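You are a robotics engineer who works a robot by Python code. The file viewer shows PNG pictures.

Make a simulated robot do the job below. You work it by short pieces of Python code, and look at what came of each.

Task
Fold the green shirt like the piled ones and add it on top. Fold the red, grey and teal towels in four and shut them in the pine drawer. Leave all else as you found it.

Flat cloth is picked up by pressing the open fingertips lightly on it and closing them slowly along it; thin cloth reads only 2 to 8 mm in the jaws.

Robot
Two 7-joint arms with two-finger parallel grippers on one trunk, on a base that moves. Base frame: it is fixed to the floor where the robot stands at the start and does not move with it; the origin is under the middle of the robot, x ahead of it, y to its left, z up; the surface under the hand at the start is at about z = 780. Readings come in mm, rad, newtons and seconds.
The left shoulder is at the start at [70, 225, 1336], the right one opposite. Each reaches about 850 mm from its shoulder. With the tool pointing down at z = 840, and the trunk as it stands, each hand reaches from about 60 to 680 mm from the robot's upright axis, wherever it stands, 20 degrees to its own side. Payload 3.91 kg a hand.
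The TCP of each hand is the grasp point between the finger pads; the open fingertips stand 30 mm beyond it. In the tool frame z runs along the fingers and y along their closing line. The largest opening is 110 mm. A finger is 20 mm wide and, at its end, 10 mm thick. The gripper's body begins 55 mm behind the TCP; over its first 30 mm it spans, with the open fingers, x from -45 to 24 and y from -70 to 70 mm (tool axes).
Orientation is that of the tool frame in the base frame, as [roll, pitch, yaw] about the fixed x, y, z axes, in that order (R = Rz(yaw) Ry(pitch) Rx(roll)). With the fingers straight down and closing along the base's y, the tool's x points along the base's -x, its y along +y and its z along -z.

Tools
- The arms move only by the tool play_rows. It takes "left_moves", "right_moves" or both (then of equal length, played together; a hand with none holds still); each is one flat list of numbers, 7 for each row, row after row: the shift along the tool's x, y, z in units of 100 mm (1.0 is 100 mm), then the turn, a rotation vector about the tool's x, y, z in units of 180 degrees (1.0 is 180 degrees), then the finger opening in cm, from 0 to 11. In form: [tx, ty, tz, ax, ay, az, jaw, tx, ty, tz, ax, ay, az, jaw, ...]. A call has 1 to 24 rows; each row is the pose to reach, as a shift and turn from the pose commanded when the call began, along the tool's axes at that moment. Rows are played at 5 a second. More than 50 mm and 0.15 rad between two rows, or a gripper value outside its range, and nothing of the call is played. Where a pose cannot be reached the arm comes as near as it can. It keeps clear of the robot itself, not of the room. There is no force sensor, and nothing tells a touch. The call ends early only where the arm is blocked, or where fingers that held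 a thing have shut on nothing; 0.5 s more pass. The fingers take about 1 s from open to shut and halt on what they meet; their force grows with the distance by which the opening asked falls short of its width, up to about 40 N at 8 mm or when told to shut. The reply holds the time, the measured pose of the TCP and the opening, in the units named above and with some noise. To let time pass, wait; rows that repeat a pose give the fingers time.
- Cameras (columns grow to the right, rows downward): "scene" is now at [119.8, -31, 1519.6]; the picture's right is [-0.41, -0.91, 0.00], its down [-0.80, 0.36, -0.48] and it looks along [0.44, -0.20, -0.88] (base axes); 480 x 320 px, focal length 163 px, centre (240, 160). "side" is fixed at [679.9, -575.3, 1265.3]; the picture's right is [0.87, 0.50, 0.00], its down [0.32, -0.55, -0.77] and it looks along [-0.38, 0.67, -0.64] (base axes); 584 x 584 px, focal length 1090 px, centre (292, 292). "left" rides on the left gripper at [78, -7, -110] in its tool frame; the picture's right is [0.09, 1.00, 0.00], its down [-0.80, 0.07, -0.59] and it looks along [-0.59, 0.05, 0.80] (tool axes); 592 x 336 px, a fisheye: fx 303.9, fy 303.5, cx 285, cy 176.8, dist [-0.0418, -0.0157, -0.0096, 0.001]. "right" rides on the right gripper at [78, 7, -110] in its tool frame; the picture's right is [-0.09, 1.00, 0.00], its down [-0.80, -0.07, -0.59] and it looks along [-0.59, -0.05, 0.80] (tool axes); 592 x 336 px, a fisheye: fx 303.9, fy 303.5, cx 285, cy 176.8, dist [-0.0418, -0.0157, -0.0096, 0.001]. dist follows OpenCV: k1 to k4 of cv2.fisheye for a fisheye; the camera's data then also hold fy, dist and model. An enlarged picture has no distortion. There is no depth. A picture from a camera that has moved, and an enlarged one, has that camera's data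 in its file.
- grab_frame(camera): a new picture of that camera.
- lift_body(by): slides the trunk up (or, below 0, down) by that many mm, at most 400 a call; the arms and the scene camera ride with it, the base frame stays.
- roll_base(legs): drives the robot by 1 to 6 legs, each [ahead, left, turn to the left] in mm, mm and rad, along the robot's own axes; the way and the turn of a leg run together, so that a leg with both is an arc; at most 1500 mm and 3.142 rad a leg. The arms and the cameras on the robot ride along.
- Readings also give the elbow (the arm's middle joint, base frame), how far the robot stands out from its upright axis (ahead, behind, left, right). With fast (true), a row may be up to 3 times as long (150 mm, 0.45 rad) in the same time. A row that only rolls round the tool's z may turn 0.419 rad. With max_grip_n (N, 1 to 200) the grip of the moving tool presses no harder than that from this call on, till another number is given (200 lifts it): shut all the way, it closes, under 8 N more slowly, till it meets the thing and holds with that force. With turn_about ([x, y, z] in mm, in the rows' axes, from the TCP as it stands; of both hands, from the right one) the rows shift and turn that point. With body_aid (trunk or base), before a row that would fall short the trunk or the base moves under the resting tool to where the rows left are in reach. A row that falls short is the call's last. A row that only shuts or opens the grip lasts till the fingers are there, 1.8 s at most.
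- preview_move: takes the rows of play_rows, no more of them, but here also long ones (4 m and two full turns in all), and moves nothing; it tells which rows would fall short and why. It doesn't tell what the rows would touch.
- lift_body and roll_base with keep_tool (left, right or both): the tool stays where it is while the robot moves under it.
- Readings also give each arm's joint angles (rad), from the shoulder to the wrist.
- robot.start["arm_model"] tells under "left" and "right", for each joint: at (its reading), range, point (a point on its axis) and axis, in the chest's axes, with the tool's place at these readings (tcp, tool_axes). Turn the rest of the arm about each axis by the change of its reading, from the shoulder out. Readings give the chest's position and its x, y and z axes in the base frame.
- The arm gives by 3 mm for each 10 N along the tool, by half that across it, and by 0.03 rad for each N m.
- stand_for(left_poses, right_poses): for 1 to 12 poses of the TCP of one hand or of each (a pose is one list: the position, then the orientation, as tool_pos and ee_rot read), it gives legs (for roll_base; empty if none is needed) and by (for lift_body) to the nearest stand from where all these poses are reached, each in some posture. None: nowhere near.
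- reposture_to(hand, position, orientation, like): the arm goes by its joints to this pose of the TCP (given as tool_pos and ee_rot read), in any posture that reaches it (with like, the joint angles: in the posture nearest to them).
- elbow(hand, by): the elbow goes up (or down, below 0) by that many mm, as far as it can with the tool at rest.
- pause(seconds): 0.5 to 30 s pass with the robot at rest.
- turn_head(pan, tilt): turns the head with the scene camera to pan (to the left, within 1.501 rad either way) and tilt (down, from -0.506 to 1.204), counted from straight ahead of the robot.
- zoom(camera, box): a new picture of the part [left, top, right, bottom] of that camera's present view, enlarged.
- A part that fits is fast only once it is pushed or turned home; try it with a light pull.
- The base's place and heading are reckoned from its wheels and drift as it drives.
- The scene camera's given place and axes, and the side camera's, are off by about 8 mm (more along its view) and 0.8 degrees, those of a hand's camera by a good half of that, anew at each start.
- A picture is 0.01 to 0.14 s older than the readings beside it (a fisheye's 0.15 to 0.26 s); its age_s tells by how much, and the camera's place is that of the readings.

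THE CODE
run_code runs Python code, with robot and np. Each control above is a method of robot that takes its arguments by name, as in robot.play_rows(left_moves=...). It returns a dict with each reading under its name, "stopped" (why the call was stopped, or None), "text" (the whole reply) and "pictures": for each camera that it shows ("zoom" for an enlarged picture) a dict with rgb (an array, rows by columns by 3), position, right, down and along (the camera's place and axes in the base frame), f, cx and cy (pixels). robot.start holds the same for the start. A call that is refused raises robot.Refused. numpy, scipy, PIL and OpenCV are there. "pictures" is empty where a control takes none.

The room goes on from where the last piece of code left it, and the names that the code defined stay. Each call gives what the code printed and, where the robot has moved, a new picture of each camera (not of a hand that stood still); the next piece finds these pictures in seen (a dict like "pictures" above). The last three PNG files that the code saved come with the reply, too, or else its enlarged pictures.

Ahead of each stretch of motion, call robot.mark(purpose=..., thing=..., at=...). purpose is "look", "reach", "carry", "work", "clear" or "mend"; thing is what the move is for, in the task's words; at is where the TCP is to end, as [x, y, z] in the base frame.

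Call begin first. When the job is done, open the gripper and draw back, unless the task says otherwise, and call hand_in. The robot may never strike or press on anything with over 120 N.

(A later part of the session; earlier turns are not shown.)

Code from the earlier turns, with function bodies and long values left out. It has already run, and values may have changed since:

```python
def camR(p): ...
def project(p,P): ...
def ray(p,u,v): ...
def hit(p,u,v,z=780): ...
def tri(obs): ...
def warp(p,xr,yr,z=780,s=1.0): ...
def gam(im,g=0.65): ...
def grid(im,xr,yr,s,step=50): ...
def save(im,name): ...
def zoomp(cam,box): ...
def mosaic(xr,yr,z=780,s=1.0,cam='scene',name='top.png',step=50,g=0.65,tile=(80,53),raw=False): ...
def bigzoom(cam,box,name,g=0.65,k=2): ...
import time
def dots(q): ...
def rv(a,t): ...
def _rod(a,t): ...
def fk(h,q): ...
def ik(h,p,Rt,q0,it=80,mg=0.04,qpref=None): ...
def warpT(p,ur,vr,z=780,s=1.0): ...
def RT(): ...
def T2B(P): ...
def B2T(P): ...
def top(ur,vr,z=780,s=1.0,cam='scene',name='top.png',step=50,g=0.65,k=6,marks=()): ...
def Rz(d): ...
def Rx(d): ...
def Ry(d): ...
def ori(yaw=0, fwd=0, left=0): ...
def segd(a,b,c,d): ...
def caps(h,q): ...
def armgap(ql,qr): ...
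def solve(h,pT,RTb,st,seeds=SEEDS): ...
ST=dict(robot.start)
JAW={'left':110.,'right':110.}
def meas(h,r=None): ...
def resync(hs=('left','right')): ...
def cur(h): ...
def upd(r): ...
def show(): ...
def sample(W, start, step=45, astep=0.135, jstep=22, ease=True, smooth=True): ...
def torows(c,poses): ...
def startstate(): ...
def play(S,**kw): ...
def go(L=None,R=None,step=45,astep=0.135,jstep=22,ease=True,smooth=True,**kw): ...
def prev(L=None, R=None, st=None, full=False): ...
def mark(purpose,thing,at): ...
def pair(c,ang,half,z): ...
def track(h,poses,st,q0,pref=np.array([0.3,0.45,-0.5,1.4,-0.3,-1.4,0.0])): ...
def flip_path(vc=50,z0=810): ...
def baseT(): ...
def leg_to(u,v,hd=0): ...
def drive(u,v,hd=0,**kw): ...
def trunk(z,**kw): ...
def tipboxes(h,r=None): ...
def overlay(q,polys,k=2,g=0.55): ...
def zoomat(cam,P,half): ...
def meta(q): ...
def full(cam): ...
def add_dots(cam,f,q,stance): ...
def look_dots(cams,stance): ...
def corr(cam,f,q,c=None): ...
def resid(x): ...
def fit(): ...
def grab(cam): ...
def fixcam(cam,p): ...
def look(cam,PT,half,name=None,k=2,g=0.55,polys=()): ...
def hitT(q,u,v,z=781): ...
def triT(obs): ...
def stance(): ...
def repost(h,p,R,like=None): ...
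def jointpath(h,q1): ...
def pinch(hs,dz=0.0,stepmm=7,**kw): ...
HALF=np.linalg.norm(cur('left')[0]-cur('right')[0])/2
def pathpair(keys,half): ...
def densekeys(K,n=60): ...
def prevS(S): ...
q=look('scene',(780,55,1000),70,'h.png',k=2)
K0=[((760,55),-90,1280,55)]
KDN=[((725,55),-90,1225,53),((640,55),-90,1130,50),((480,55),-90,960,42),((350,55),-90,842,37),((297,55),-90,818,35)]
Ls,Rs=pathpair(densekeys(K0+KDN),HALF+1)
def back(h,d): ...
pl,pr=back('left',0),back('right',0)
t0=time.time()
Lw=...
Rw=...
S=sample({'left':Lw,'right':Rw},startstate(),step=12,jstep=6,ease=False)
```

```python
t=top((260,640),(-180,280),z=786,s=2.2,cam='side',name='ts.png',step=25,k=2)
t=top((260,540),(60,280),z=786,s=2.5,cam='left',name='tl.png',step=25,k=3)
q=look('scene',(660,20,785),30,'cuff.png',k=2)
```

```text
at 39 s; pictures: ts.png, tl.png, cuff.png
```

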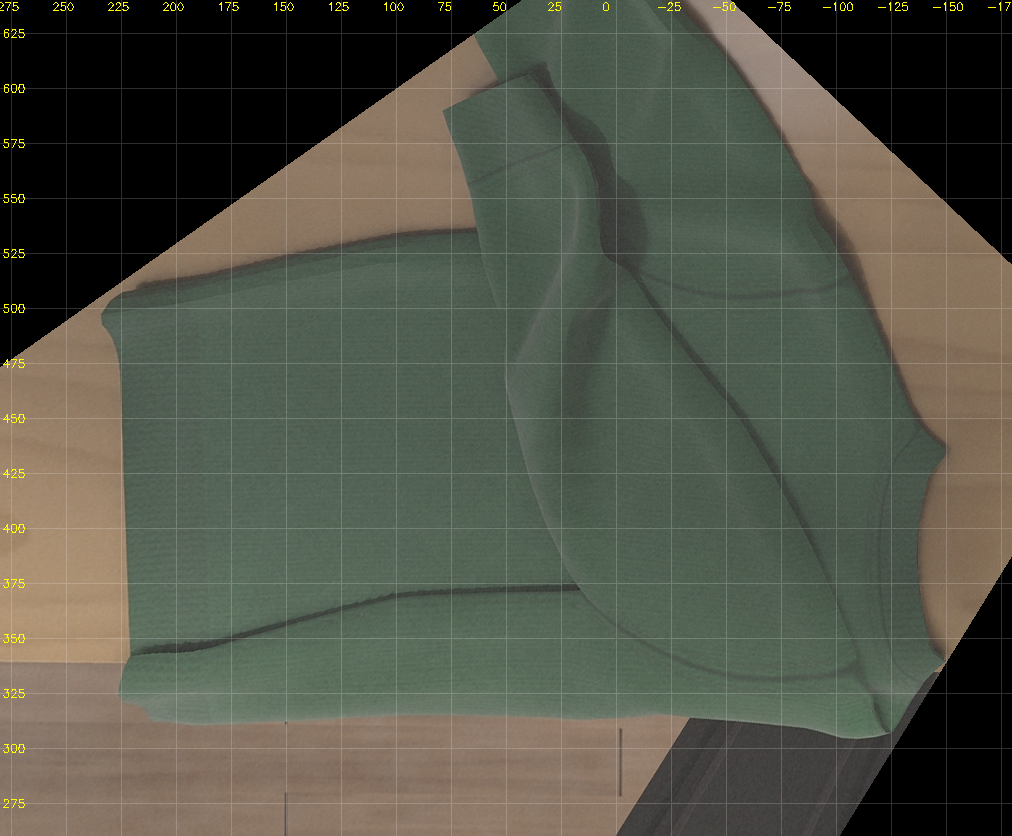

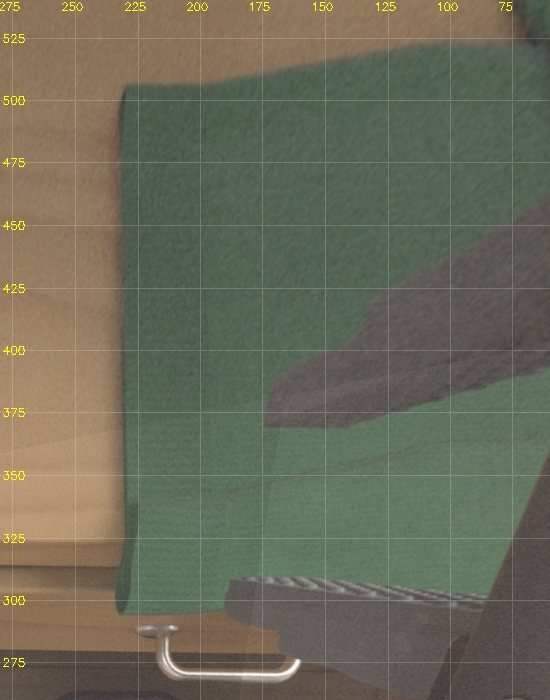

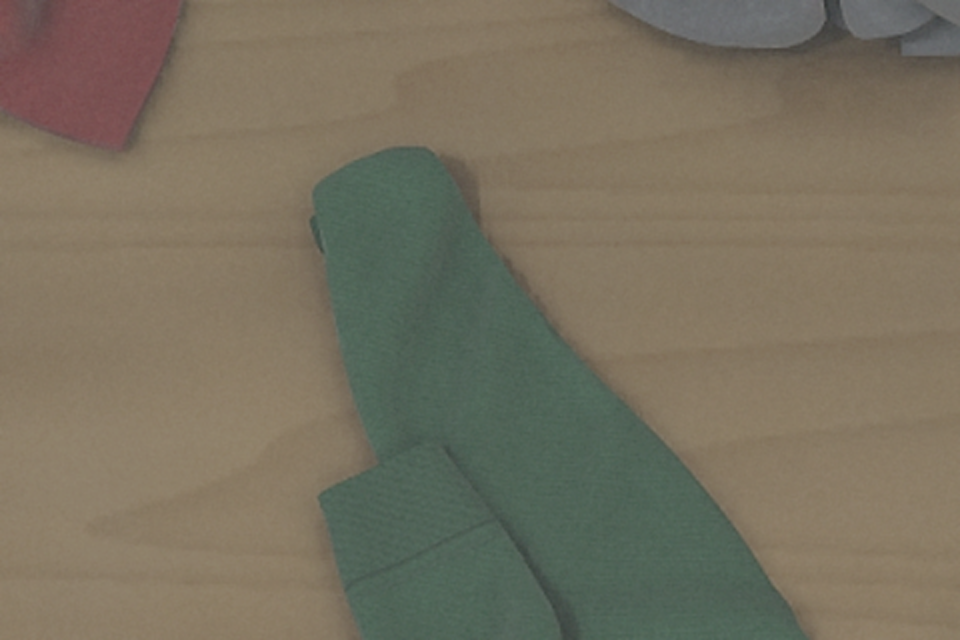

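```python
Lw=[((400,160,935),ori(-82,12),34),((568,60,950),ori(-68),34)]
Rw=[((370,-125,940),ori(-90,12),34),((450,-170,990),ori(-90),40)]
S=sample({'left':Lw,'right':Rw},startstate()); print(len(S['left']),prevS(S))
mark('reach','green shirt',(568,60,850))
t0=time.time(); play(S); trunk(1340); show(); print(time.time()-t0)
t=top((480,700),(-60,160),z=785,s=3,cam='left',name='tl.png',step=20,k=3,marks=[cur('left')[0]])
```

```text
9 every row is in reach
left T [566.9  60.2 850.7] d [0. 0. 0.] jaw 32.8 q [0.23, -0.117, -0.438, 1.332, -0.344, -1.593, -0.387]
right T [ 450.4 -169.5  889.4] d [0. 0. 0.] jaw 40.2 q [-0.286, -0.176, 0.229, 2.023, -0.668, -1.73, 1.957]
t 44.2 base [102.  60.] -0.7 chest z 1339.7 out [530.0, 260.0, 280.0, 300.0]
5.625273704528809
at 44 s; pictures: scene, right, left, side, tl.png
```

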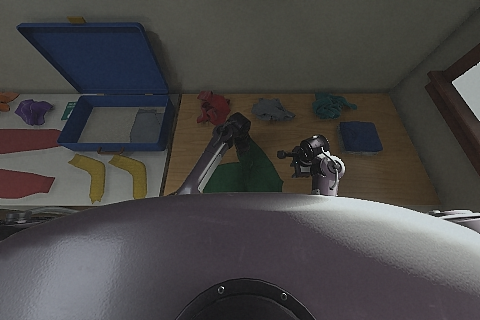

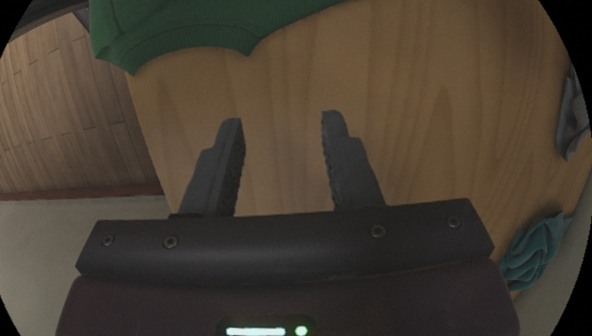

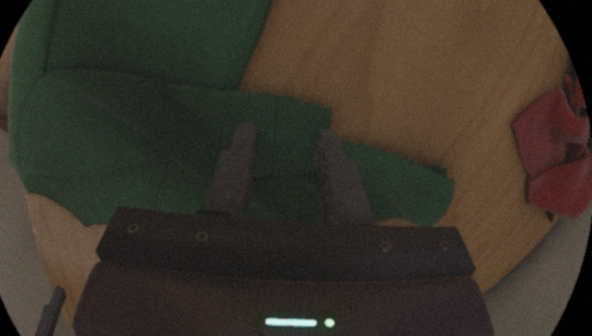

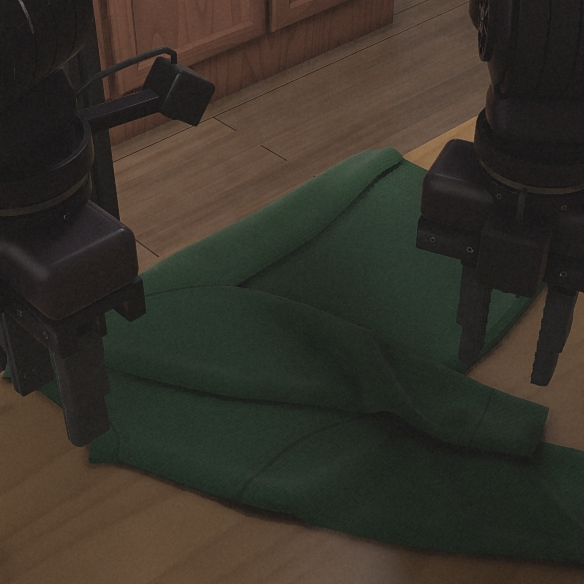

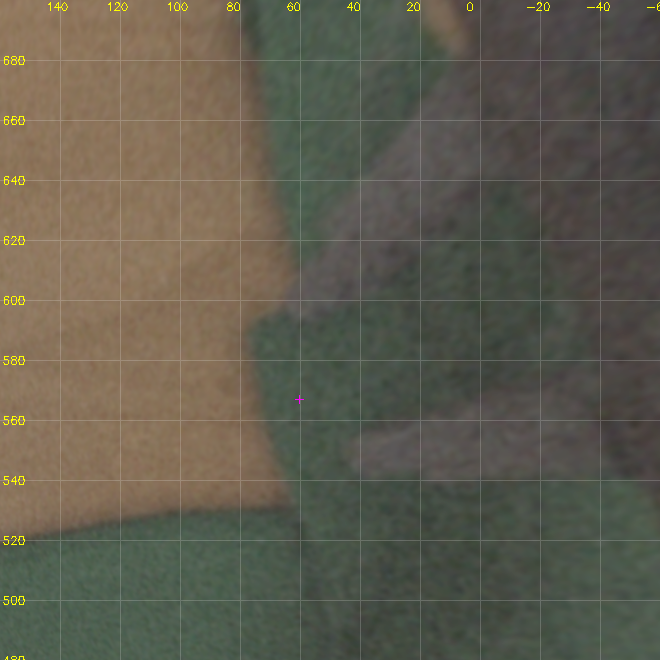

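```python
def pinch(hs,dz=0.0,stepmm=7,hold=1,**kw):
    S={}
    n=int(np.ceil(max(JAW[h] for h in hs)/stepmm))
    for h in hs:
        p,R=cur(h); S[h]=[(p+[0,0,dz*(i+1)/n],R,JAW[h]*(1-(i+1)/n)) for i in range(n)]; S[h]+=[S[h][-1]]*hold
    return play(S,**kw)
mark('reach','green shirt',(569,61,810))
t0=time.time()
go(L=[((569,61,820),),((569,61,809.5),)],step=18); show()
mark('work','green shirt',(345,180,820))
pinch(['left'],dz=1.5,stepmm=7); show(); print(time.time()-t0)
a=look('left',cur('left')[0]-[0,0,25],70,'g.png',k=1)
```

```text
left T [569.7  60.7 812.5] d [ 0.7 -0.3  3. ] jaw 32.8 q [0.265, -0.099, -0.473, 1.197, -0.323, -1.47, -0.38]
right T [ 449.5 -169.7  888.9] d [-1.  -0.2 -0.5] jaw 40.2 q [-0.286, -0.173, 0.229, 2.021, -0.668, -1.728, 1.958]
t 45.4 base [102.  60.] -0.7 chest z 1339.9 out [530.0, 260.0, 280.0, 300.0]
left T [570.2  60.7 812.7] d [ 1.2 -0.3  1.7] jaw 3.5 q [0.264, -0.098, -0.473, 1.199, -0.321, -1.471, -0.377]
right T [ 450.3 -169.8  888.8] d [-0.1 -0.2 -0.6] jaw 40.2 q [-0.284, -0.175, 0.229, 2.021, -0.668, -1.728, 1.958]
t 48.2 base [102.  60.] -0.7 chest z 1339.7 out [530.0, 260.0, 280.0, 300.0]
49.24607753753662
at 48 s; pictures: scene, left, side, g.png
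```

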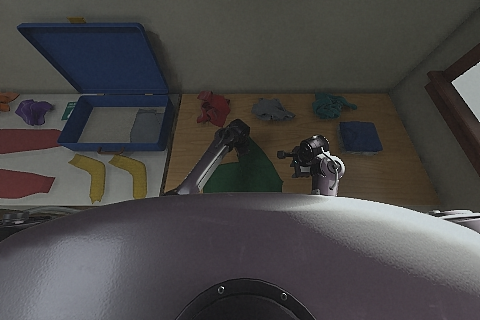

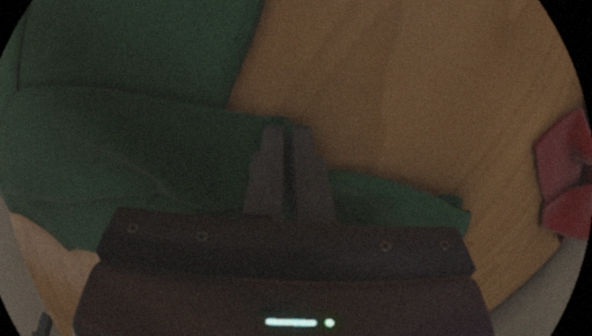

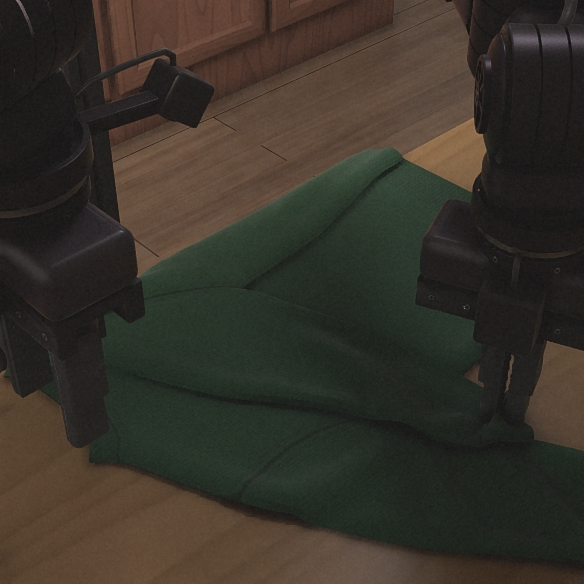

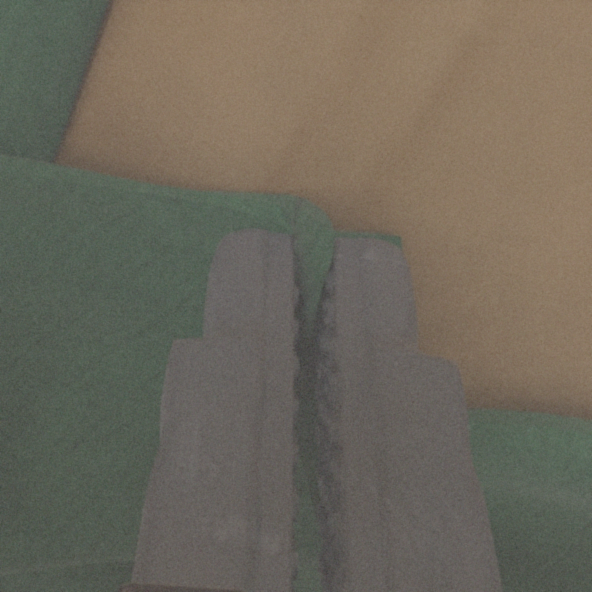

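```python
Lw=[((548,58,860),ori(-70)),((490,62,925),ori(-88)),((430,88,945),ori(-116)),((376,130,895),ori(-146,4,-12)),((349,162,829),ori(-162,8,-25))]
S=sample({'left':Lw},startstate(),step=30); print(len(S['left']),prevS(S))
t0=time.time(); play(S); show(); print(time.time()-t0)
t=top((260,640),(-180,280),z=786,s=2.0,cam='side',name='ts.png',step=25,k=2)
```

```text
17 every row is in reach
left T [348.6 161.5 828.8] d [-0.4 -0.5 -0.2] jaw 3.1 q [-0.653, 0.066, 0.023, 2.019, -0.969, -0.96, -1.843]
right T [ 450.3 -168.9  889.1] d [-0.2  0.6 -0.3] jaw 40.2 q [-0.281, -0.175, 0.229, 2.019, -0.667, -1.731, 1.958]
t 52.1 base [102.  60.] -0.7 chest z 1339.3 out [410.0, 260.0, 300.0, 300.0]
59.485901832580566
at 52 s; pictures: scene, left, side, ts.png
```

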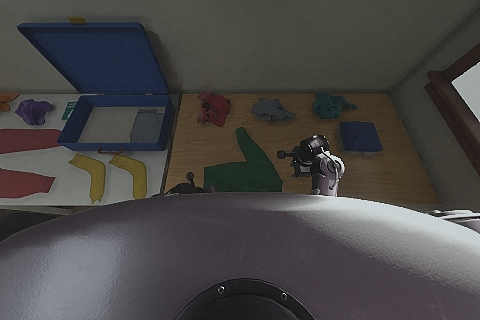

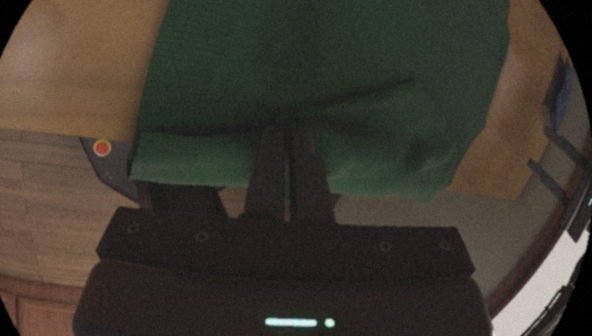

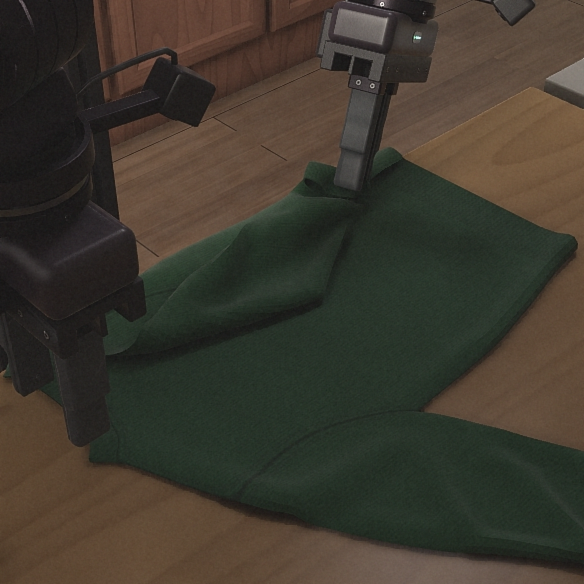

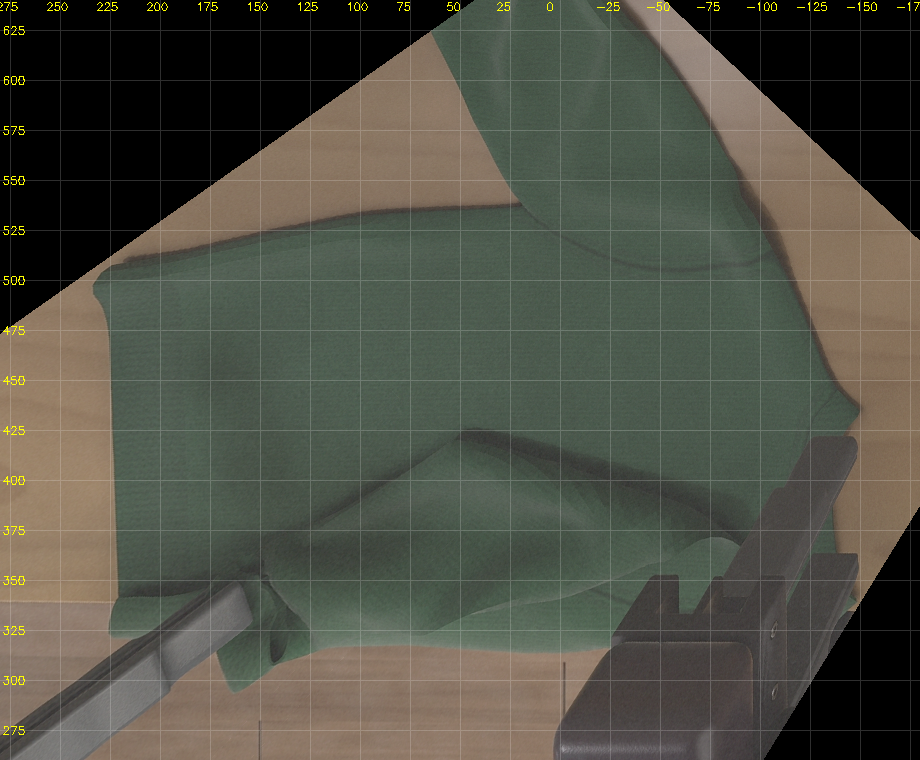

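```python
mark('clear','green shirt',(365,195,880))
t0=time.time()
go(L=[((362,170,828),None,0),((363,173,829),None,14),((363,184,836),None,24),((365,198,862),None,28)],step=12,jstep=8,ease=False)
mark('reach','green shirt',(690,48,850))
Lw=[((430,180,905),ori(-135,0,-8),34),((580,90,925),ori(-85),34),((668,52,915),ori(-65),34)]
S=sample({'left':Lw},startstate()); print(len(S['left']),prevS(S))
play(S); trunk(1275); show(); print(time.time()-t0)
t=top((260,640),(-180,280),z=786,s=2.0,cam='side',name='ts.png',step=25,k=2)
t=top((600,800),(-60,160),z=787,s=3,cam='left',name='tl.png',step=20,k=3,marks=[cur('left')[0]])
```

```text
15 every row is in reach
left T [667.7  52.3 850.4] d [0. 0. 0.] jaw 35.1 q [1.314, -0.101, -1.721, 0.639, -1.292, -0.058, 1.196]
right T [ 449.9 -169.2  824.8] d [0. 0. 0.] jaw 40.2 q [-0.291, -0.176, 0.227, 2.03, -0.663, -1.73, 1.955]
t 59.8 base [102.  60.] -0.7 chest z 1274.7 out [630.0, 260.0, 280.0, 300.0]
31.406324863433838
at 60 s; pictures: scene, right, left, side, ts.png, tl.png
```

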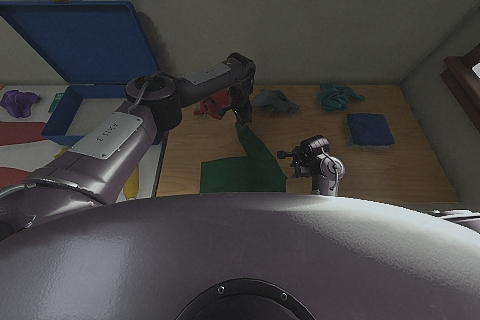

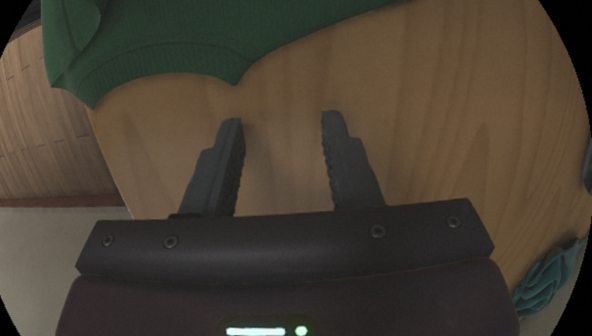

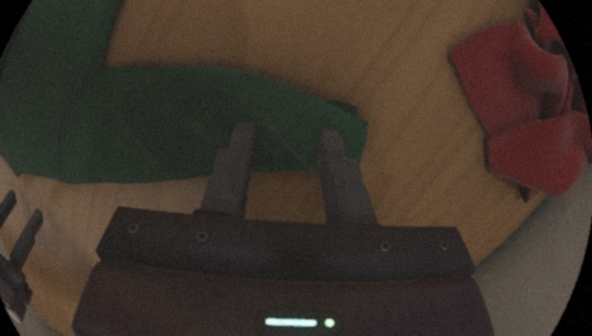

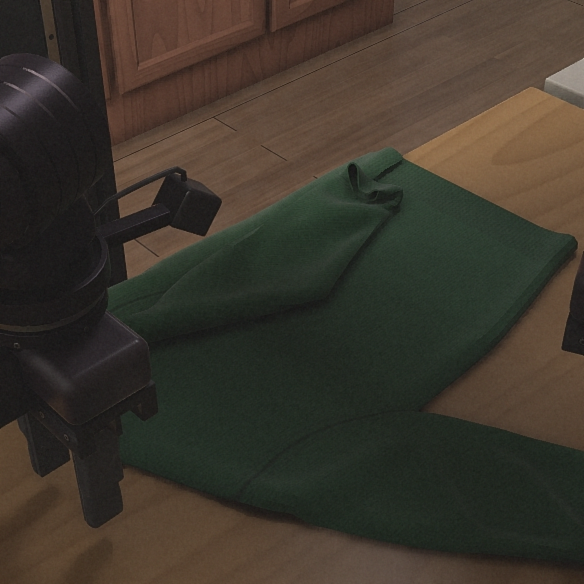

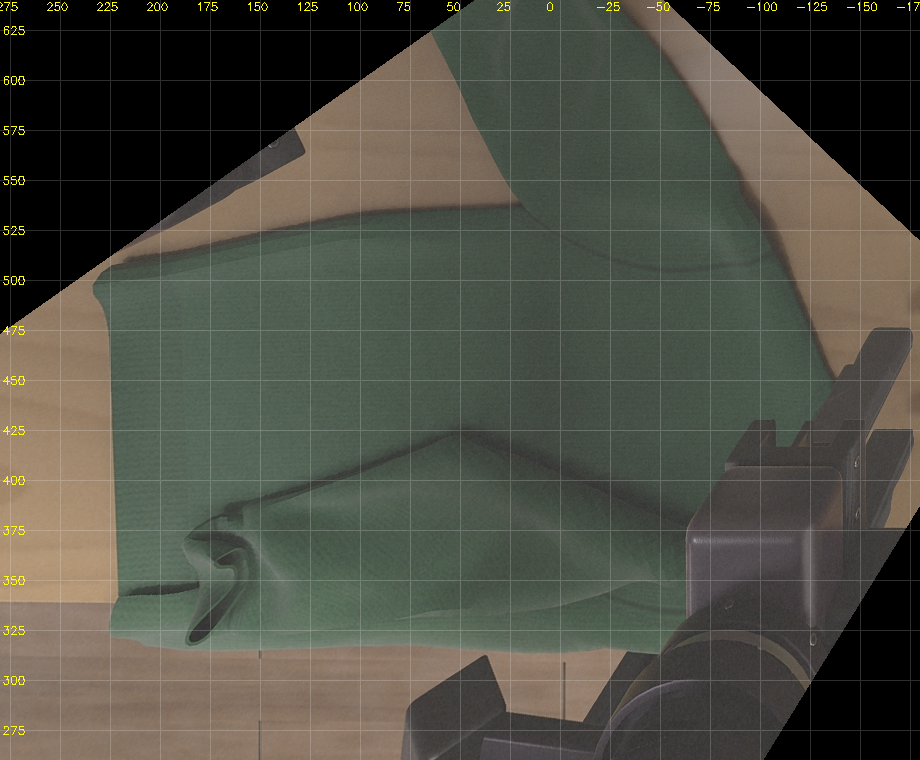

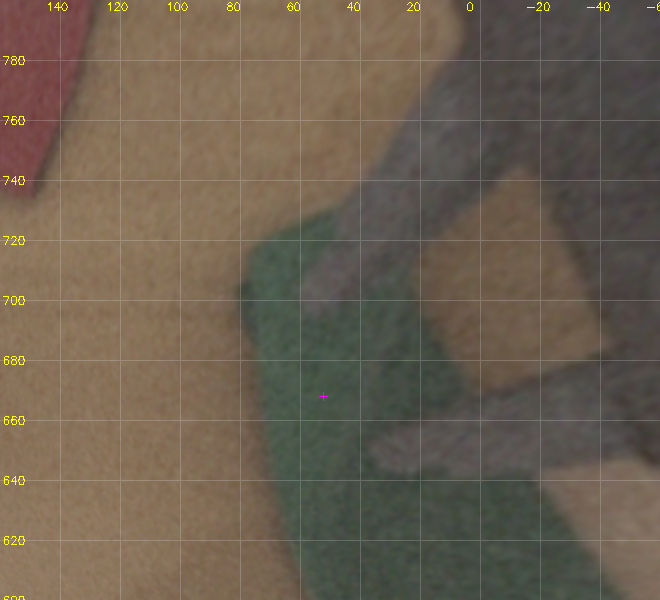

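```python
mark('reach','green shirt',(702,51,811))
t0=time.time()
go(L=[((700,51,830),),((702,51,810.5),)],step=18); show()
mark('work','green shirt',(390,75,835))
pinch(['left'],dz=1.5,stepmm=9,hold=0); show(); print(time.time()-t0)
a=look('left',cur('left')[0]-[0,0,25],70,'g.png',k=1)
Lw=[((680,48,865),ori(-65)),((610,42,945),ori(-76)),((530,45,970),ori(-96)),((445,58,925),ori(-116,10,-7)),((378,80,838),ori(-127,22,-16))]
S=sample({'left':Lw},startstate(),step=32); print(len(S['left']),prevS(S))
```

```text
left T [704.4  51.3 814. ] d [2.4 0.3 3.5] jaw 33.5 q [0.955, -0.213, -0.447, 0.365, -0.764, -1.213, 0.038]
right T [ 450.  -169.5  824.2] d [ 0.1 -0.3 -0.6] jaw 40.2 q [-0.288, -0.173, 0.227, 2.025, -0.663, -1.728, 1.955]
t 63.7 base [102.  60.] -0.7 chest z 1274.8 out [660.0, 260.0, 290.0, 300.0]
left T [703.2  49.9 814.3] d [ 1.2 -1.1  2.3] jaw 6.6 q [0.944, -0.208, -0.454, 0.386, -0.78, -1.215, 0.052]
right T [ 449.7 -169.5  824.3] d [-0.2 -0.3 -0.5] jaw 40.2 q [-0.29, -0.175, 0.227, 2.026, -0.663, -1.73, 1.955]
t 70.3 base [102.  60.] -0.7 chest z 1274.8 out [660.0, 260.0, 290.0, 300.0]
118.29815363883972
16 every row is in reach
at 70 s; pictures: scene, left, side, g.png
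```

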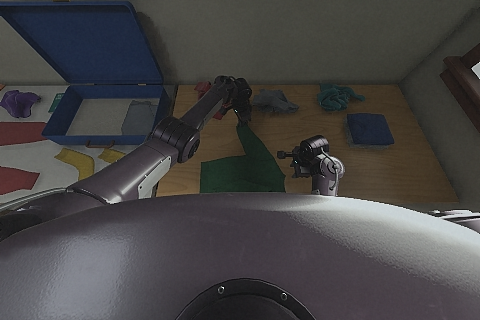

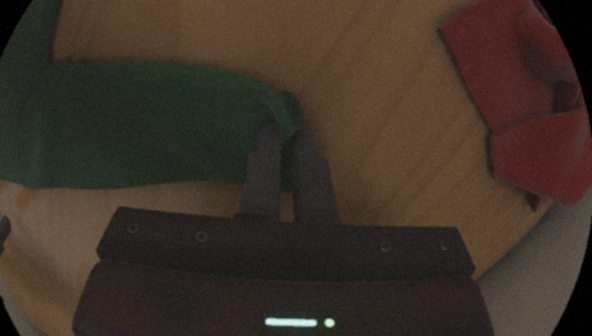

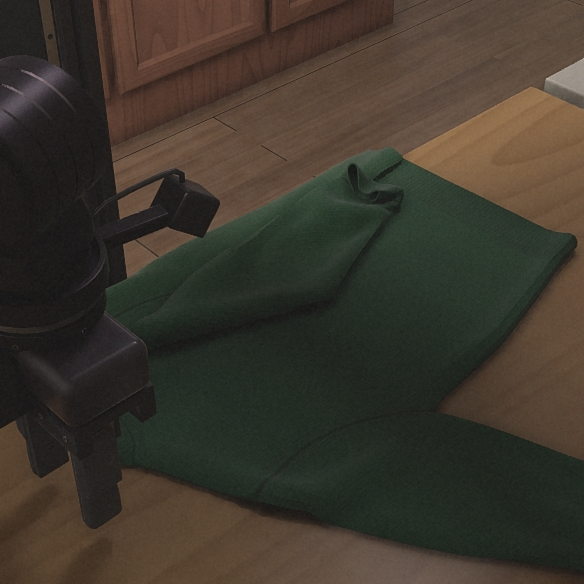

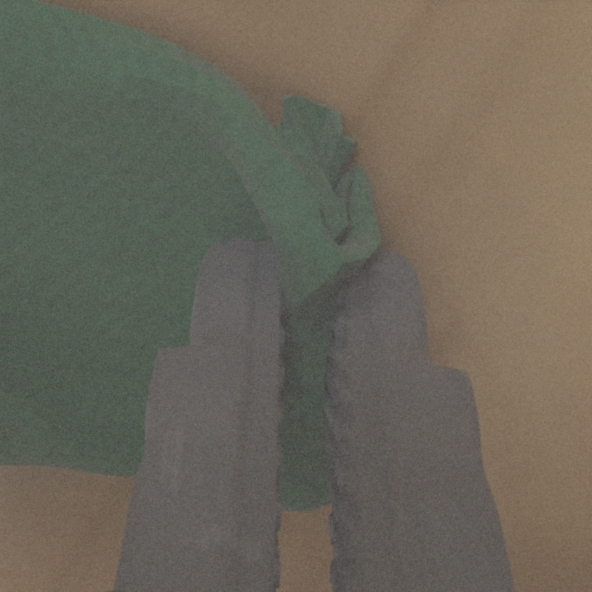

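```python
Lw=[((680,48,865),ori(-65)),((610,42,940),ori(-76)),((535,45,965),ori(-96)),((452,58,922),ori(-116,10,-7)),((386,80,838),ori(-127,22,-16))]
S=sample({'left':Lw},startstate(),step=32); print(len(S['left']),prevS(S))
t0=time.time(); play(S); show(); print(time.time()-t0)
t=top((260,640),(-180,280),z=786,s=2.0,cam='side',name='ts.png',step=25,k=2)
t=top((340,640),(-180,280),z=784,s=2.0,cam='scene',name='t.png',step=25)
```

```text
16 left hand would fall short: row 4, 5, 6, 7, 8, 9, 10, 11, 12, 13, 14, 15, 16 (row 4: the arm would meet the robot's body; short by 18.0 mm and 0.035 rad; another posture of the arm reaches the last pose; with body_aid the robot looks for a place from which the rows are in reach)
STOPPED/SHORT 284.3444095289073 None time: 71.6
left_tool_pos: [648.4, -149.3, 889.2]
left_ee_rot: [3.14, 0.005, 1.658]
left_gripper_width: 6.6
left_joint angles: [0.789, -0.265, -0.119, 0.78, -1.36, -1.67, 0.45]
left_elbow: [432.0, 80.0, 1085.0]
left hand out of reach, approached as far as the arm can: row 4 (row 4: the arm would meet the robot's body; short by 18.0 mm and 0.035 rad)
right_tool_pos: [381.1, -293.6, 824.1]
right_ee_rot: [3.138, 0.0, 1.272]
right_gripper_width: 40.2
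right_joint angles: [-0.29, -0.175, 0.227, 2.026, -0.663, -1.73, 1.955]
right_elbow: [64.0, -142.0, 985.0]
left joints allow a turn about the tool's z of: [3.491, 0.0]
trunk travel left (down, up): [-770.0, 170.0]
robot x, y, heading: [115.0, 27.8, -0.309]
stands out: [620.0, 260.0, 290.0, 300.0]
chest position: [117.5, 26.0, 1274.7]
chest axes: [[0.9544, -0.2985, -0.0036], [0.2985, 0.9544, 0.0007], [0.0032, -0.0017, 1.0]]
head pan, tilt: [0.0, 1.152]
Traceback (most recent call last):
  File "code35", line 4, in <module>
    t0=time.time(); play(S); show(); print(time.time()-t0)
                    ~~~~^^^
  File "code8", line 61, in play
    print('STOPPED/SHORT',err,r['stopped'],r['text']); resync(list(S)); raise RuntimeError('stopped')
                                                                        ^^^^^^^^^^^^^^^^^^^^^^^^^^^^^
RuntimeError: stopped
at 72 s; pictures: scene, left, side
```

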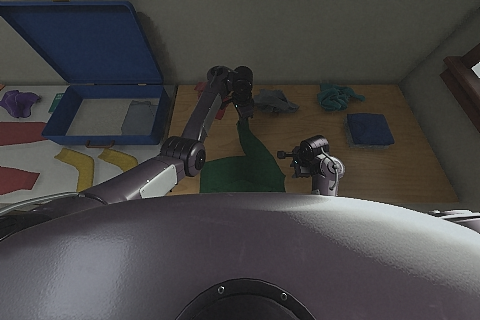

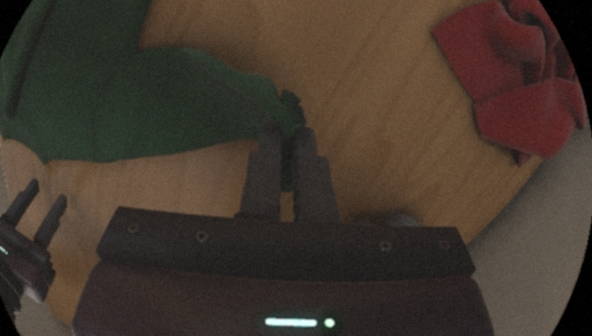

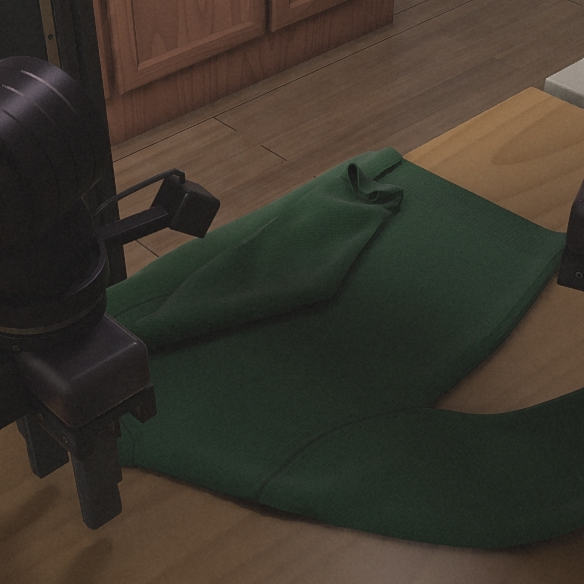

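```python
_play=play
def play(S,check=True,**kw):
    if check:
        t=prevS(S)
        if 'every row is in reach' not in t: print(t); raise RuntimeError('preview failed, nothing moved')
    return _play(S,**kw)
show()
def tryS(L=None,R=None,**k):
    S=sample({h:w for h,w in(('left',L),('right',R)) if w is not None},startstate(),**k); print(len(next(iter(S.values()))),prevS(S)); return S
end=[((452,58,922),ori(-116,10,-12)),((386,80,838),ori(-127,22,-16))]
for f,l in((0,-12),(12,-12),(0,-22),(15,0)):
    print(f,l,end=' '); S=tryS([((615,48,930),ori(-76,f,l)),((540,50,958),ori(-96,f,l))]+end,step=32)
```

```text
left T [663.7  46.8 889.2] d [0. 0. 0.] jaw 6.6 q [0.789, -0.265, -0.119, 0.78, -1.36, -1.67, 0.45]
right T [ 450.3 -169.3  824.1] d [ 0.3 -0.1 -0.7] jaw 40.2 q [-0.29, -0.175, 0.227, 2.026, -0.663, -1.73, 1.955]
t 71.6 base [102.  60.] -0.7 chest z 1274.7 out [620.0, 260.0, 290.0, 300.0]
0 -12 13 left hand would fall short: row 1, 2, 3, 4, 5, 6, 7, 8, 9, 10, 11, 12, 13 (row 1: the arm would meet the robot's body; short by 15.0 mm and 0.052 rad; another posture of the arm reaches the last pose; with body_aid the robot looks for a place from which the rows are in reach)
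12 -12 13 left hand would fall short: row 1, 2, 3, 4, 5, 6, 7, 8, 9, 10, 11, 12, 13 (row 1: the arm would meet the robot's body; short by 13.0 mm and 0.07 rad; another posture of the arm reaches the last pose; with body_aid the robot looks for a place from which the rows are in reach)
0 -22 14 left hand would fall short: row 1, 2, 3, 4, 5, 6, 7, 8, 9, 10, 11, 12, 13, 14 (row 1: the arm would meet the robot's body; short by 9.0 mm and 0.07 rad; another posture of the arm reaches the last pose; with body_aid the robot looks for a place from which the rows are in reach)
15 0 13 left hand would fall short: row 1, 2, 3, 4, 5, 6, 7, 8, 9, 10, 11, 12, 13 (row 1: the arm would meet the robot's body; short by 14.0 mm and 0.07 rad; another posture of the arm reaches the last pose; with body_aid the robot looks for a place from which the rows are in reach)
at 72 s; pictures: scene, side
```

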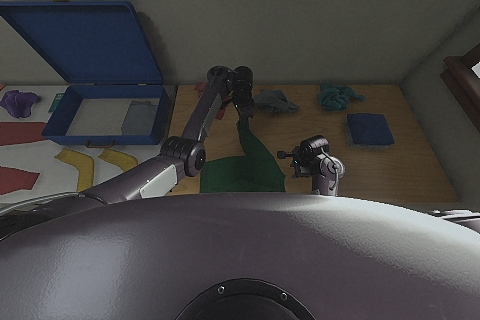

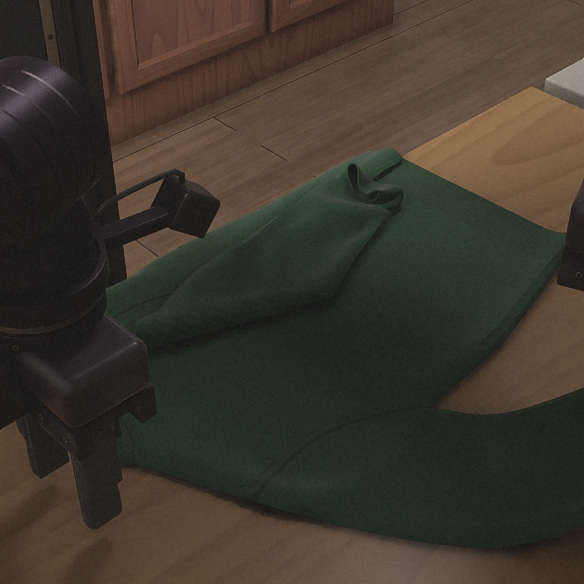

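```python
for p,R in [((615,48,930),ori(-76,8,-5)),((590,48,940),ori(-82,10,-5))]:
  for pref in (np.array([0.5,0.1,-0.6,1.2,0.0,-1.6,0.0]),np.array([0.5,0.2,-0.6,1.2,-0.5,-1.6,0.0])):
    q,e=track('left',[(p,R)]*4,stance(),pref,pref)[-1]; J=jointpath('left',q); print(p,q,round(e,1),J[[0,2,4,6,8]].tolist(),np.linalg.norm(J-[540,-36,812],axis=1).round(0))
```

```text
(615, 48, 930) [ 0.33 -0.16 -0.47  1.58  0.08 -1.79 -0.88] 0.0 [[664.0, 46.0, 893.0], [674.0, 53.0, 894.0], [668.0, 56.0, 902.0], [648.0, 54.0, 914.0], [615.0, 48.0, 930.0]] [169. 176. 181. 182. 182. 179. 174. 169. 163.]
(615, 48, 930) [ 0.31 -0.23 -0.33  1.57 -0.37 -1.8  -0.57] 0.0 [[664.0, 46.0, 893.0], [666.0, 47.0, 894.0], [658.0, 48.0, 901.0], [641.0, 48.0, 913.0], [615.0, 48.0, 930.0]] [169. 172. 172. 171. 170. 169. 166. 164. 163.]
(590, 48, 940) [ 0.27 -0.12 -0.53  1.71  0.08 -1.81 -0.94] 0.0 [[664.0, 46.0, 893.0], [673.0, 58.0, 895.0], [663.0, 62.0, 905.0], [635.0, 58.0, 921.0], [590.0, 48.0, 940.0]] [169. 177. 183. 185. 183. 178. 172. 166. 161.]
(590, 48, 940) [ 0.24 -0.2  -0.38  1.7  -0.36 -1.82 -0.65] 0.0 [[664.0, 46.0, 893.0], [664.0, 50.0, 894.0], [651.0, 51.0, 903.0], [626.0, 50.0, 919.0], [590.0, 48.0, 940.0]] [169. 172. 172. 171. 168. 165. 162. 160. 161.]
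at 72 s; pictures: none, as the robot has not moved
```

```python
t0=time.time()
repost('left',(590,48,940),ori(-82,10,-5),like=[0.28,-0.08,-0.6,1.71,0.25,-1.81,-1.05]); show()
S=tryS([((528,50,952),ori(-98,14,-8))]+end,step=32)
play(S); show(); print(time.time()-t0)
t=top((260,640),(-180,280),z=786,s=2.0,cam='side',name='ts.png',step=25,k=2)
t=top((340,640),(-180,280),z=784,s=2.0,cam='scene',name='t.png',step=25)
```

```text
Traceback (most recent call last):
  File "code38", line 3, in <module>
    repost('left',(590,48,940),ori(-82,10,-5),like=[0.28,-0.08,-0.6,1.71,0.25,-1.81,-1.05]); show()
    ~~~~~~^^^^^^^^^^^^^^^^^^^^^^^^^^^^^^^^^^^^^^^^^^^^^^^^^^^^^^^^^^^^^^^^^^^^^^^^^^^^^^^^^
  File "code14", line 23, in repost
    r=upd(robot.reposture_to(hand=h,position=[float(x) for x in T2B(p)],orientation=[float(x) for x in Rot.from_matrix(RT()@R).as_euler('xyz')],like=[float(x) for x in like])); LOG.append(r['text']); resync([h])
          ~~~~~~~~~~~~~~~~~~^^^^^^^^^^^^^^^^^^^^^^^^^^^^^^^^^^^^^^^^^^^^^^^^^^^^^^^^^^^^^^^^^^^^^^^^^^^^^^^^^^^^^^^^^^^^^^^^^^^^^^^^^^^^^^^^^^^^^^^^^^^^^^^^^^^^^^^^^^^^^^^^^^
Refused: it found no way there; nothing moved
at 72 s; pictures: scene, side
```

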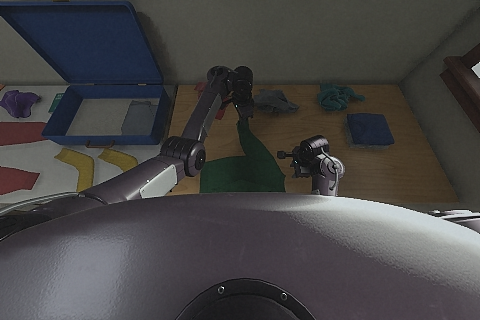

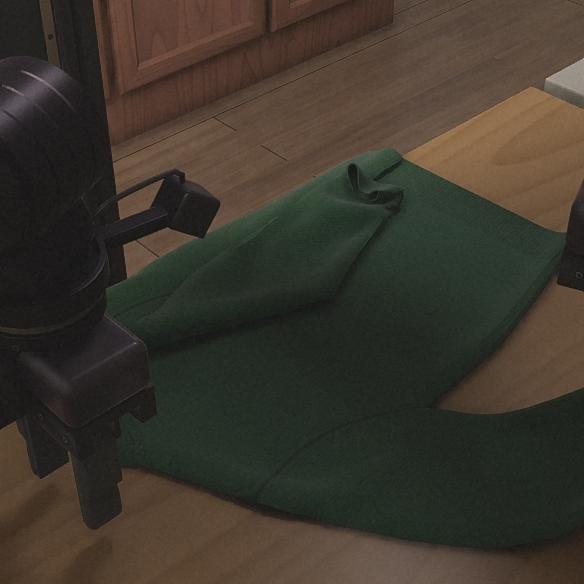

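```python
def manifold(h,n=14,ds=0.2):
    q0=np.array(ST[h+'_joint angles']); x0,R0_,_,_=fk(h,q0); out=[]
    for sg in(-1,1):
        q=q0.copy(); prevd=None; L=[]
        for i in range(n):
            x,R,P,A=fk(h,q); J=np.vstack([np.cross(A,x-P).T,300*A.T]); d=np.linalg.svd(J)[2][-1]
            if prevd is None: d=d*sg*np.sign(d[4])
            elif d@prevd<0: d=-d
            prevd=d; q,e=ik(h,x0,R0_,q+ds*d,mg=0)
            if e>1: break
            L.append(np.r_[q,fk(h,q)[2][3]])
        out.append(L)
    return np.array(out[0][::-1]+[np.r_[q0,fk(h,q0)[2][3]]]+out[1])
print(manifold('left'))
for W in ([((650,75,895),ori(-72,0,-15))],[((655,47,875),ori(-70,20,-25))],[((640,60,890),ori(-70,0,-30))]):
    tryS(W+[((560,60,935),ori(-90,14,-22))]+end,step=32)
```

```text
[[   0.85   -0.24   -0.2     0.7    -1.47   -1.57    0.59  298.05  152.87 -175.01]
 [   0.85   -0.24   -0.2     0.7    -1.47   -1.57    0.59  298.05  152.87 -175.01]
 [   0.85   -0.24   -0.2     0.7    -1.47   -1.57    0.59  298.05  152.87 -175.01]
 [   0.85   -0.24   -0.2     0.7    -1.47   -1.57    0.59  298.05  152.87 -175.01]
 [   0.85   -0.24   -0.2     0.7    -1.47   -1.57    0.59  298.05  152.87 -175.01]
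 [   0.85   -0.24   -0.2     0.7    -1.47   -1.57    0.59  298.05  152.87 -175.01]
 [   0.85   -0.24   -0.2     0.7    -1.47   -1.57    0.59  298.05  152.87 -175.01]
 [   0.85   -0.24   -0.2     0.7    -1.47   -1.57    0.59  298.05  152.87 -175.01]
 [   0.85   -0.24   -0.2     0.7    -1.47   -1.57    0.59  298.05  152.87 -175.01]
 [   0.85   -0.24   -0.2     0.7    -1.47   -1.57    0.59  298.05  152.87 -175.01]
 [   0.85   -0.24   -0.2     0.7    -1.47   -1.57    0.59  298.05  152.87 -175.01]
 [   0.85   -0.24   -0.2     0.7    -1.47   -1.57    0.59  298.06  152.88 -175.01]
 [   0.86   -0.23   -0.2     0.7    -1.47   -1.57    0.59  298.35  153.11 -174.71]
 [   0.84   -0.24   -0.17    0.71   -1.45   -1.6     0.56  295.21  151.08 -177.97]
 [   0.79   -0.27   -0.12    0.78   -1.36   -1.67    0.45  284.83  145.88 -188.47]
 [   0.74   -0.28   -0.1     0.85   -1.25   -1.71    0.33  274.51  142.43 -198.43]
 [   0.69   -0.28   -0.11    0.92   -1.12   -1.73    0.2   265.17  140.76 -207.15]
 [   0.66   -0.28   -0.13    0.98   -0.98   -1.74    0.07  256.92  140.32 -214.63]
 [   0.62   -0.28   -0.16    1.03   -0.84   -1.74   -0.05  249.79  140.74 -220.95]
 [   0.6    -0.27   -0.19    1.07   -0.7    -1.74   -0.18  243.81  141.72 -226.18]
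 [   0.58   -0.27   -0.23    1.1    -0.55   -1.74   -0.3   239.03  143.02 -230.35]
 [   0.56   -0.26   -0.27    1.13   -0.4    -1.74   -0.42  235.47  144.44 -233.5 ]
 [   0.55   -0.25   -0.31    1.15   -0.25   -1.74   -0.54  233.16  145.77 -235.63]
 [   0.55   -0.25   -0.35    1.15   -0.1    -1.74   -0.66  232.08  146.82 -236.76]
 [   0.55   -0.24   -0.39    1.16    0.06   -1.74   -0.78  232.2   147.43 -236.88]
 [   0.55   -0.24   -0.43    1.15    0.21   -1.74   -0.9   233.46  147.43 -235.99]
 [   0.56   -0.24   -0.47    1.13    0.37   -1.74   -1.02  235.74  146.66 -234.08]
 [   0.58   -0.24   -0.5     1.11    0.52   -1.74   -1.15  238.93  144.99 -231.14]
 [   0.6    -0.25   -0.53    1.08    0.67   -1.74   -1.27  242.86  142.31 -227.15]]
14 left hand would fall short: row 2, 3, 4, 5, 6, 7, 8, 9, 10, 11, 12, 13, 14 (row 2: the arm would meet the robot's body; short by 15.0 mm and 0.122 rad; another posture of the arm reaches the last pose; with body_aid the robot looks for a place from which the rows are in reach)
17 every row is in reach
16 left hand would fall short: row 3, 4, 5, 6, 7, 8, 9, 10, 11, 12, 13, 14, 15, 16 (row 3: the arm would meet the robot's body; short by 9.0 mm and 0.157 rad; another posture of the arm reaches the last pose; with body_aid the robot looks for a place from which the rows are in reach)
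at 72 s; pictures: scene, side
```

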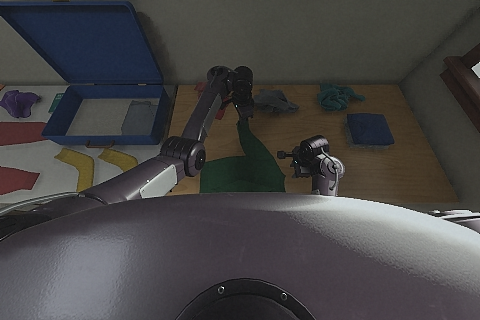

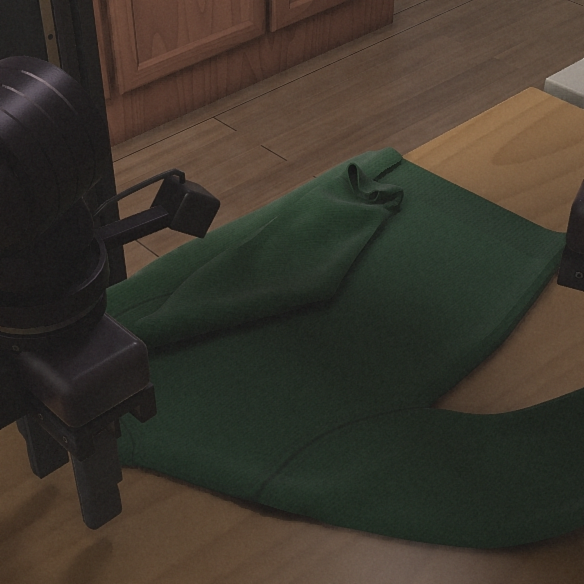

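```python
t0=time.time()
S=tryS([((655,47,875),ori(-70,20,-25)),((560,56,938),ori(-90,16,-22)),((455,60,915),ori(-116,16,-18)),((386,80,838),ori(-127,22,-16))],step=32)
play(S); show(); print(time.time()-t0)
t=top((260,640),(-180,280),z=786,s=2.0,cam='side',name='ts.png',step=25,k=2)
t=top((340,640),(-180,280),z=784,s=2.0,cam='scene',name='t.png',step=25)
```

```text
16 every row is in reach
left T [385.6  78.9 838.9] d [-0.4 -1.1  0.9] jaw 5.5 q [0.84, 0.693, -1.768, 2.18, -0.595, -1.096, 0.246]
right T [ 450.  -168.8  824.3] d [ 0.1  0.4 -0.5] jaw 40.2 q [-0.286, -0.171, 0.225, 2.021, -0.663, -1.728, 1.957]
t 76.2 base [102.  60.] -0.7 chest z 1275.4 out [410.0, 260.0, 470.0, 300.0]
90.68323993682861
at 76 s; pictures: scene, left, side, ts.png, t.png
```

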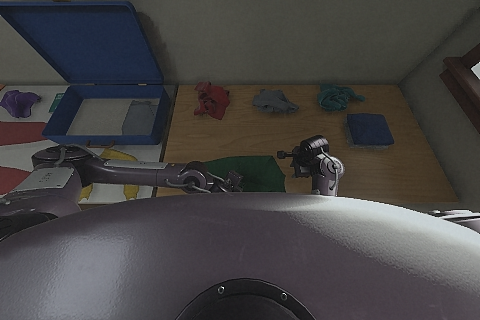

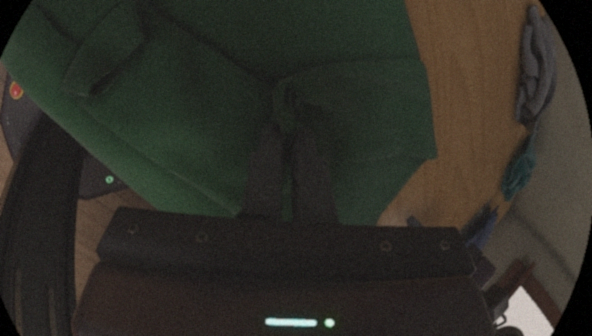

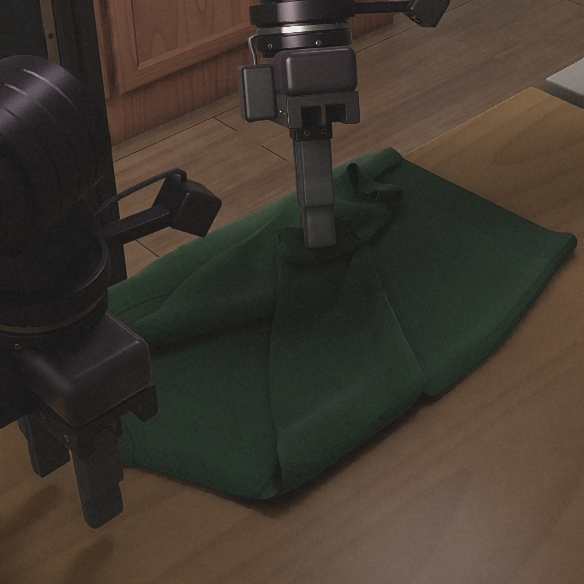

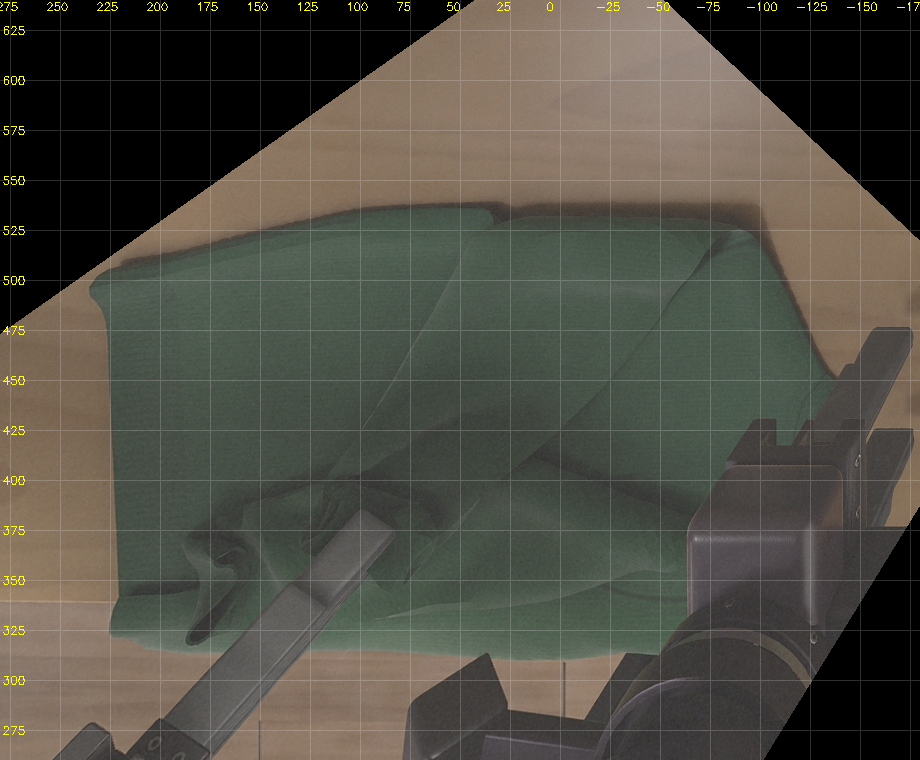

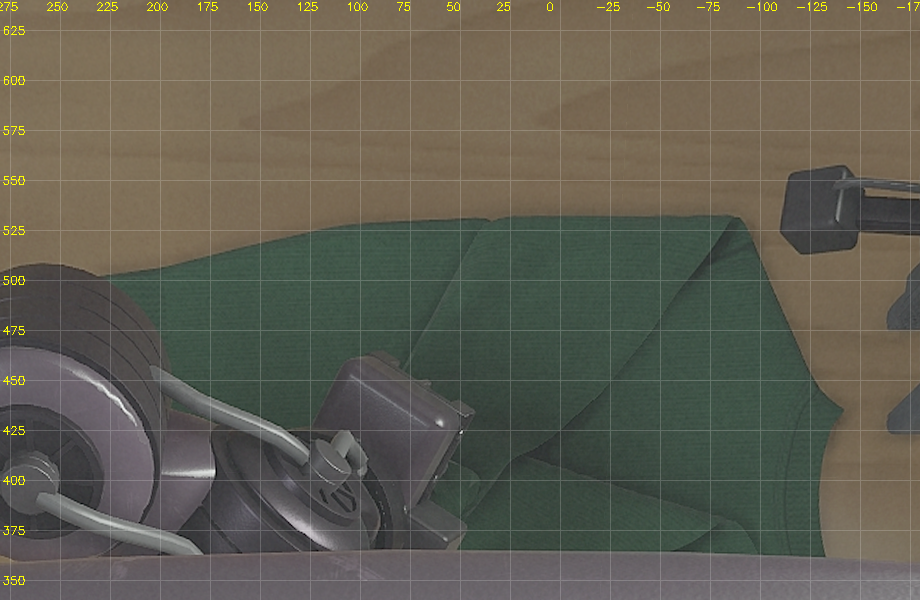

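```python
t0=time.time()
mark('clear','green shirt',(362,125,865))
S=tryS([((381,85,835),None,0),((379,88,835),None,18),((360,110,834),None,22),((358,122,868),ori(-135,14,-18),22)],step=12,jstep=9,ease=False)
play(S); show(); print(time.time()-t0)
a=look('side',(365,135,795),110,'a.png',k=1.6); b=look('left',(365,150,795),90,'b.png',k=1.6)
```

```text
9 every row is in reach
left T [357.8 121.2 869.9] d [-0.2 -0.8  1.9] jaw 21.4 q [0.976, 0.871, -1.792, 2.354, -0.794, -0.885, 0.295]
right T [ 450.1 -168.6  824.3] d [ 0.2  0.7 -0.5] jaw 40.2 q [-0.286, -0.171, 0.225, 2.021, -0.663, -1.728, 1.957]
t 78.5 base [102.  60.] -0.7 chest z 1275.4 out [410.0, 260.0, 510.0, 300.0]
30.665629386901855
at 78 s; pictures: scene, left, side, a.png, b.png
```

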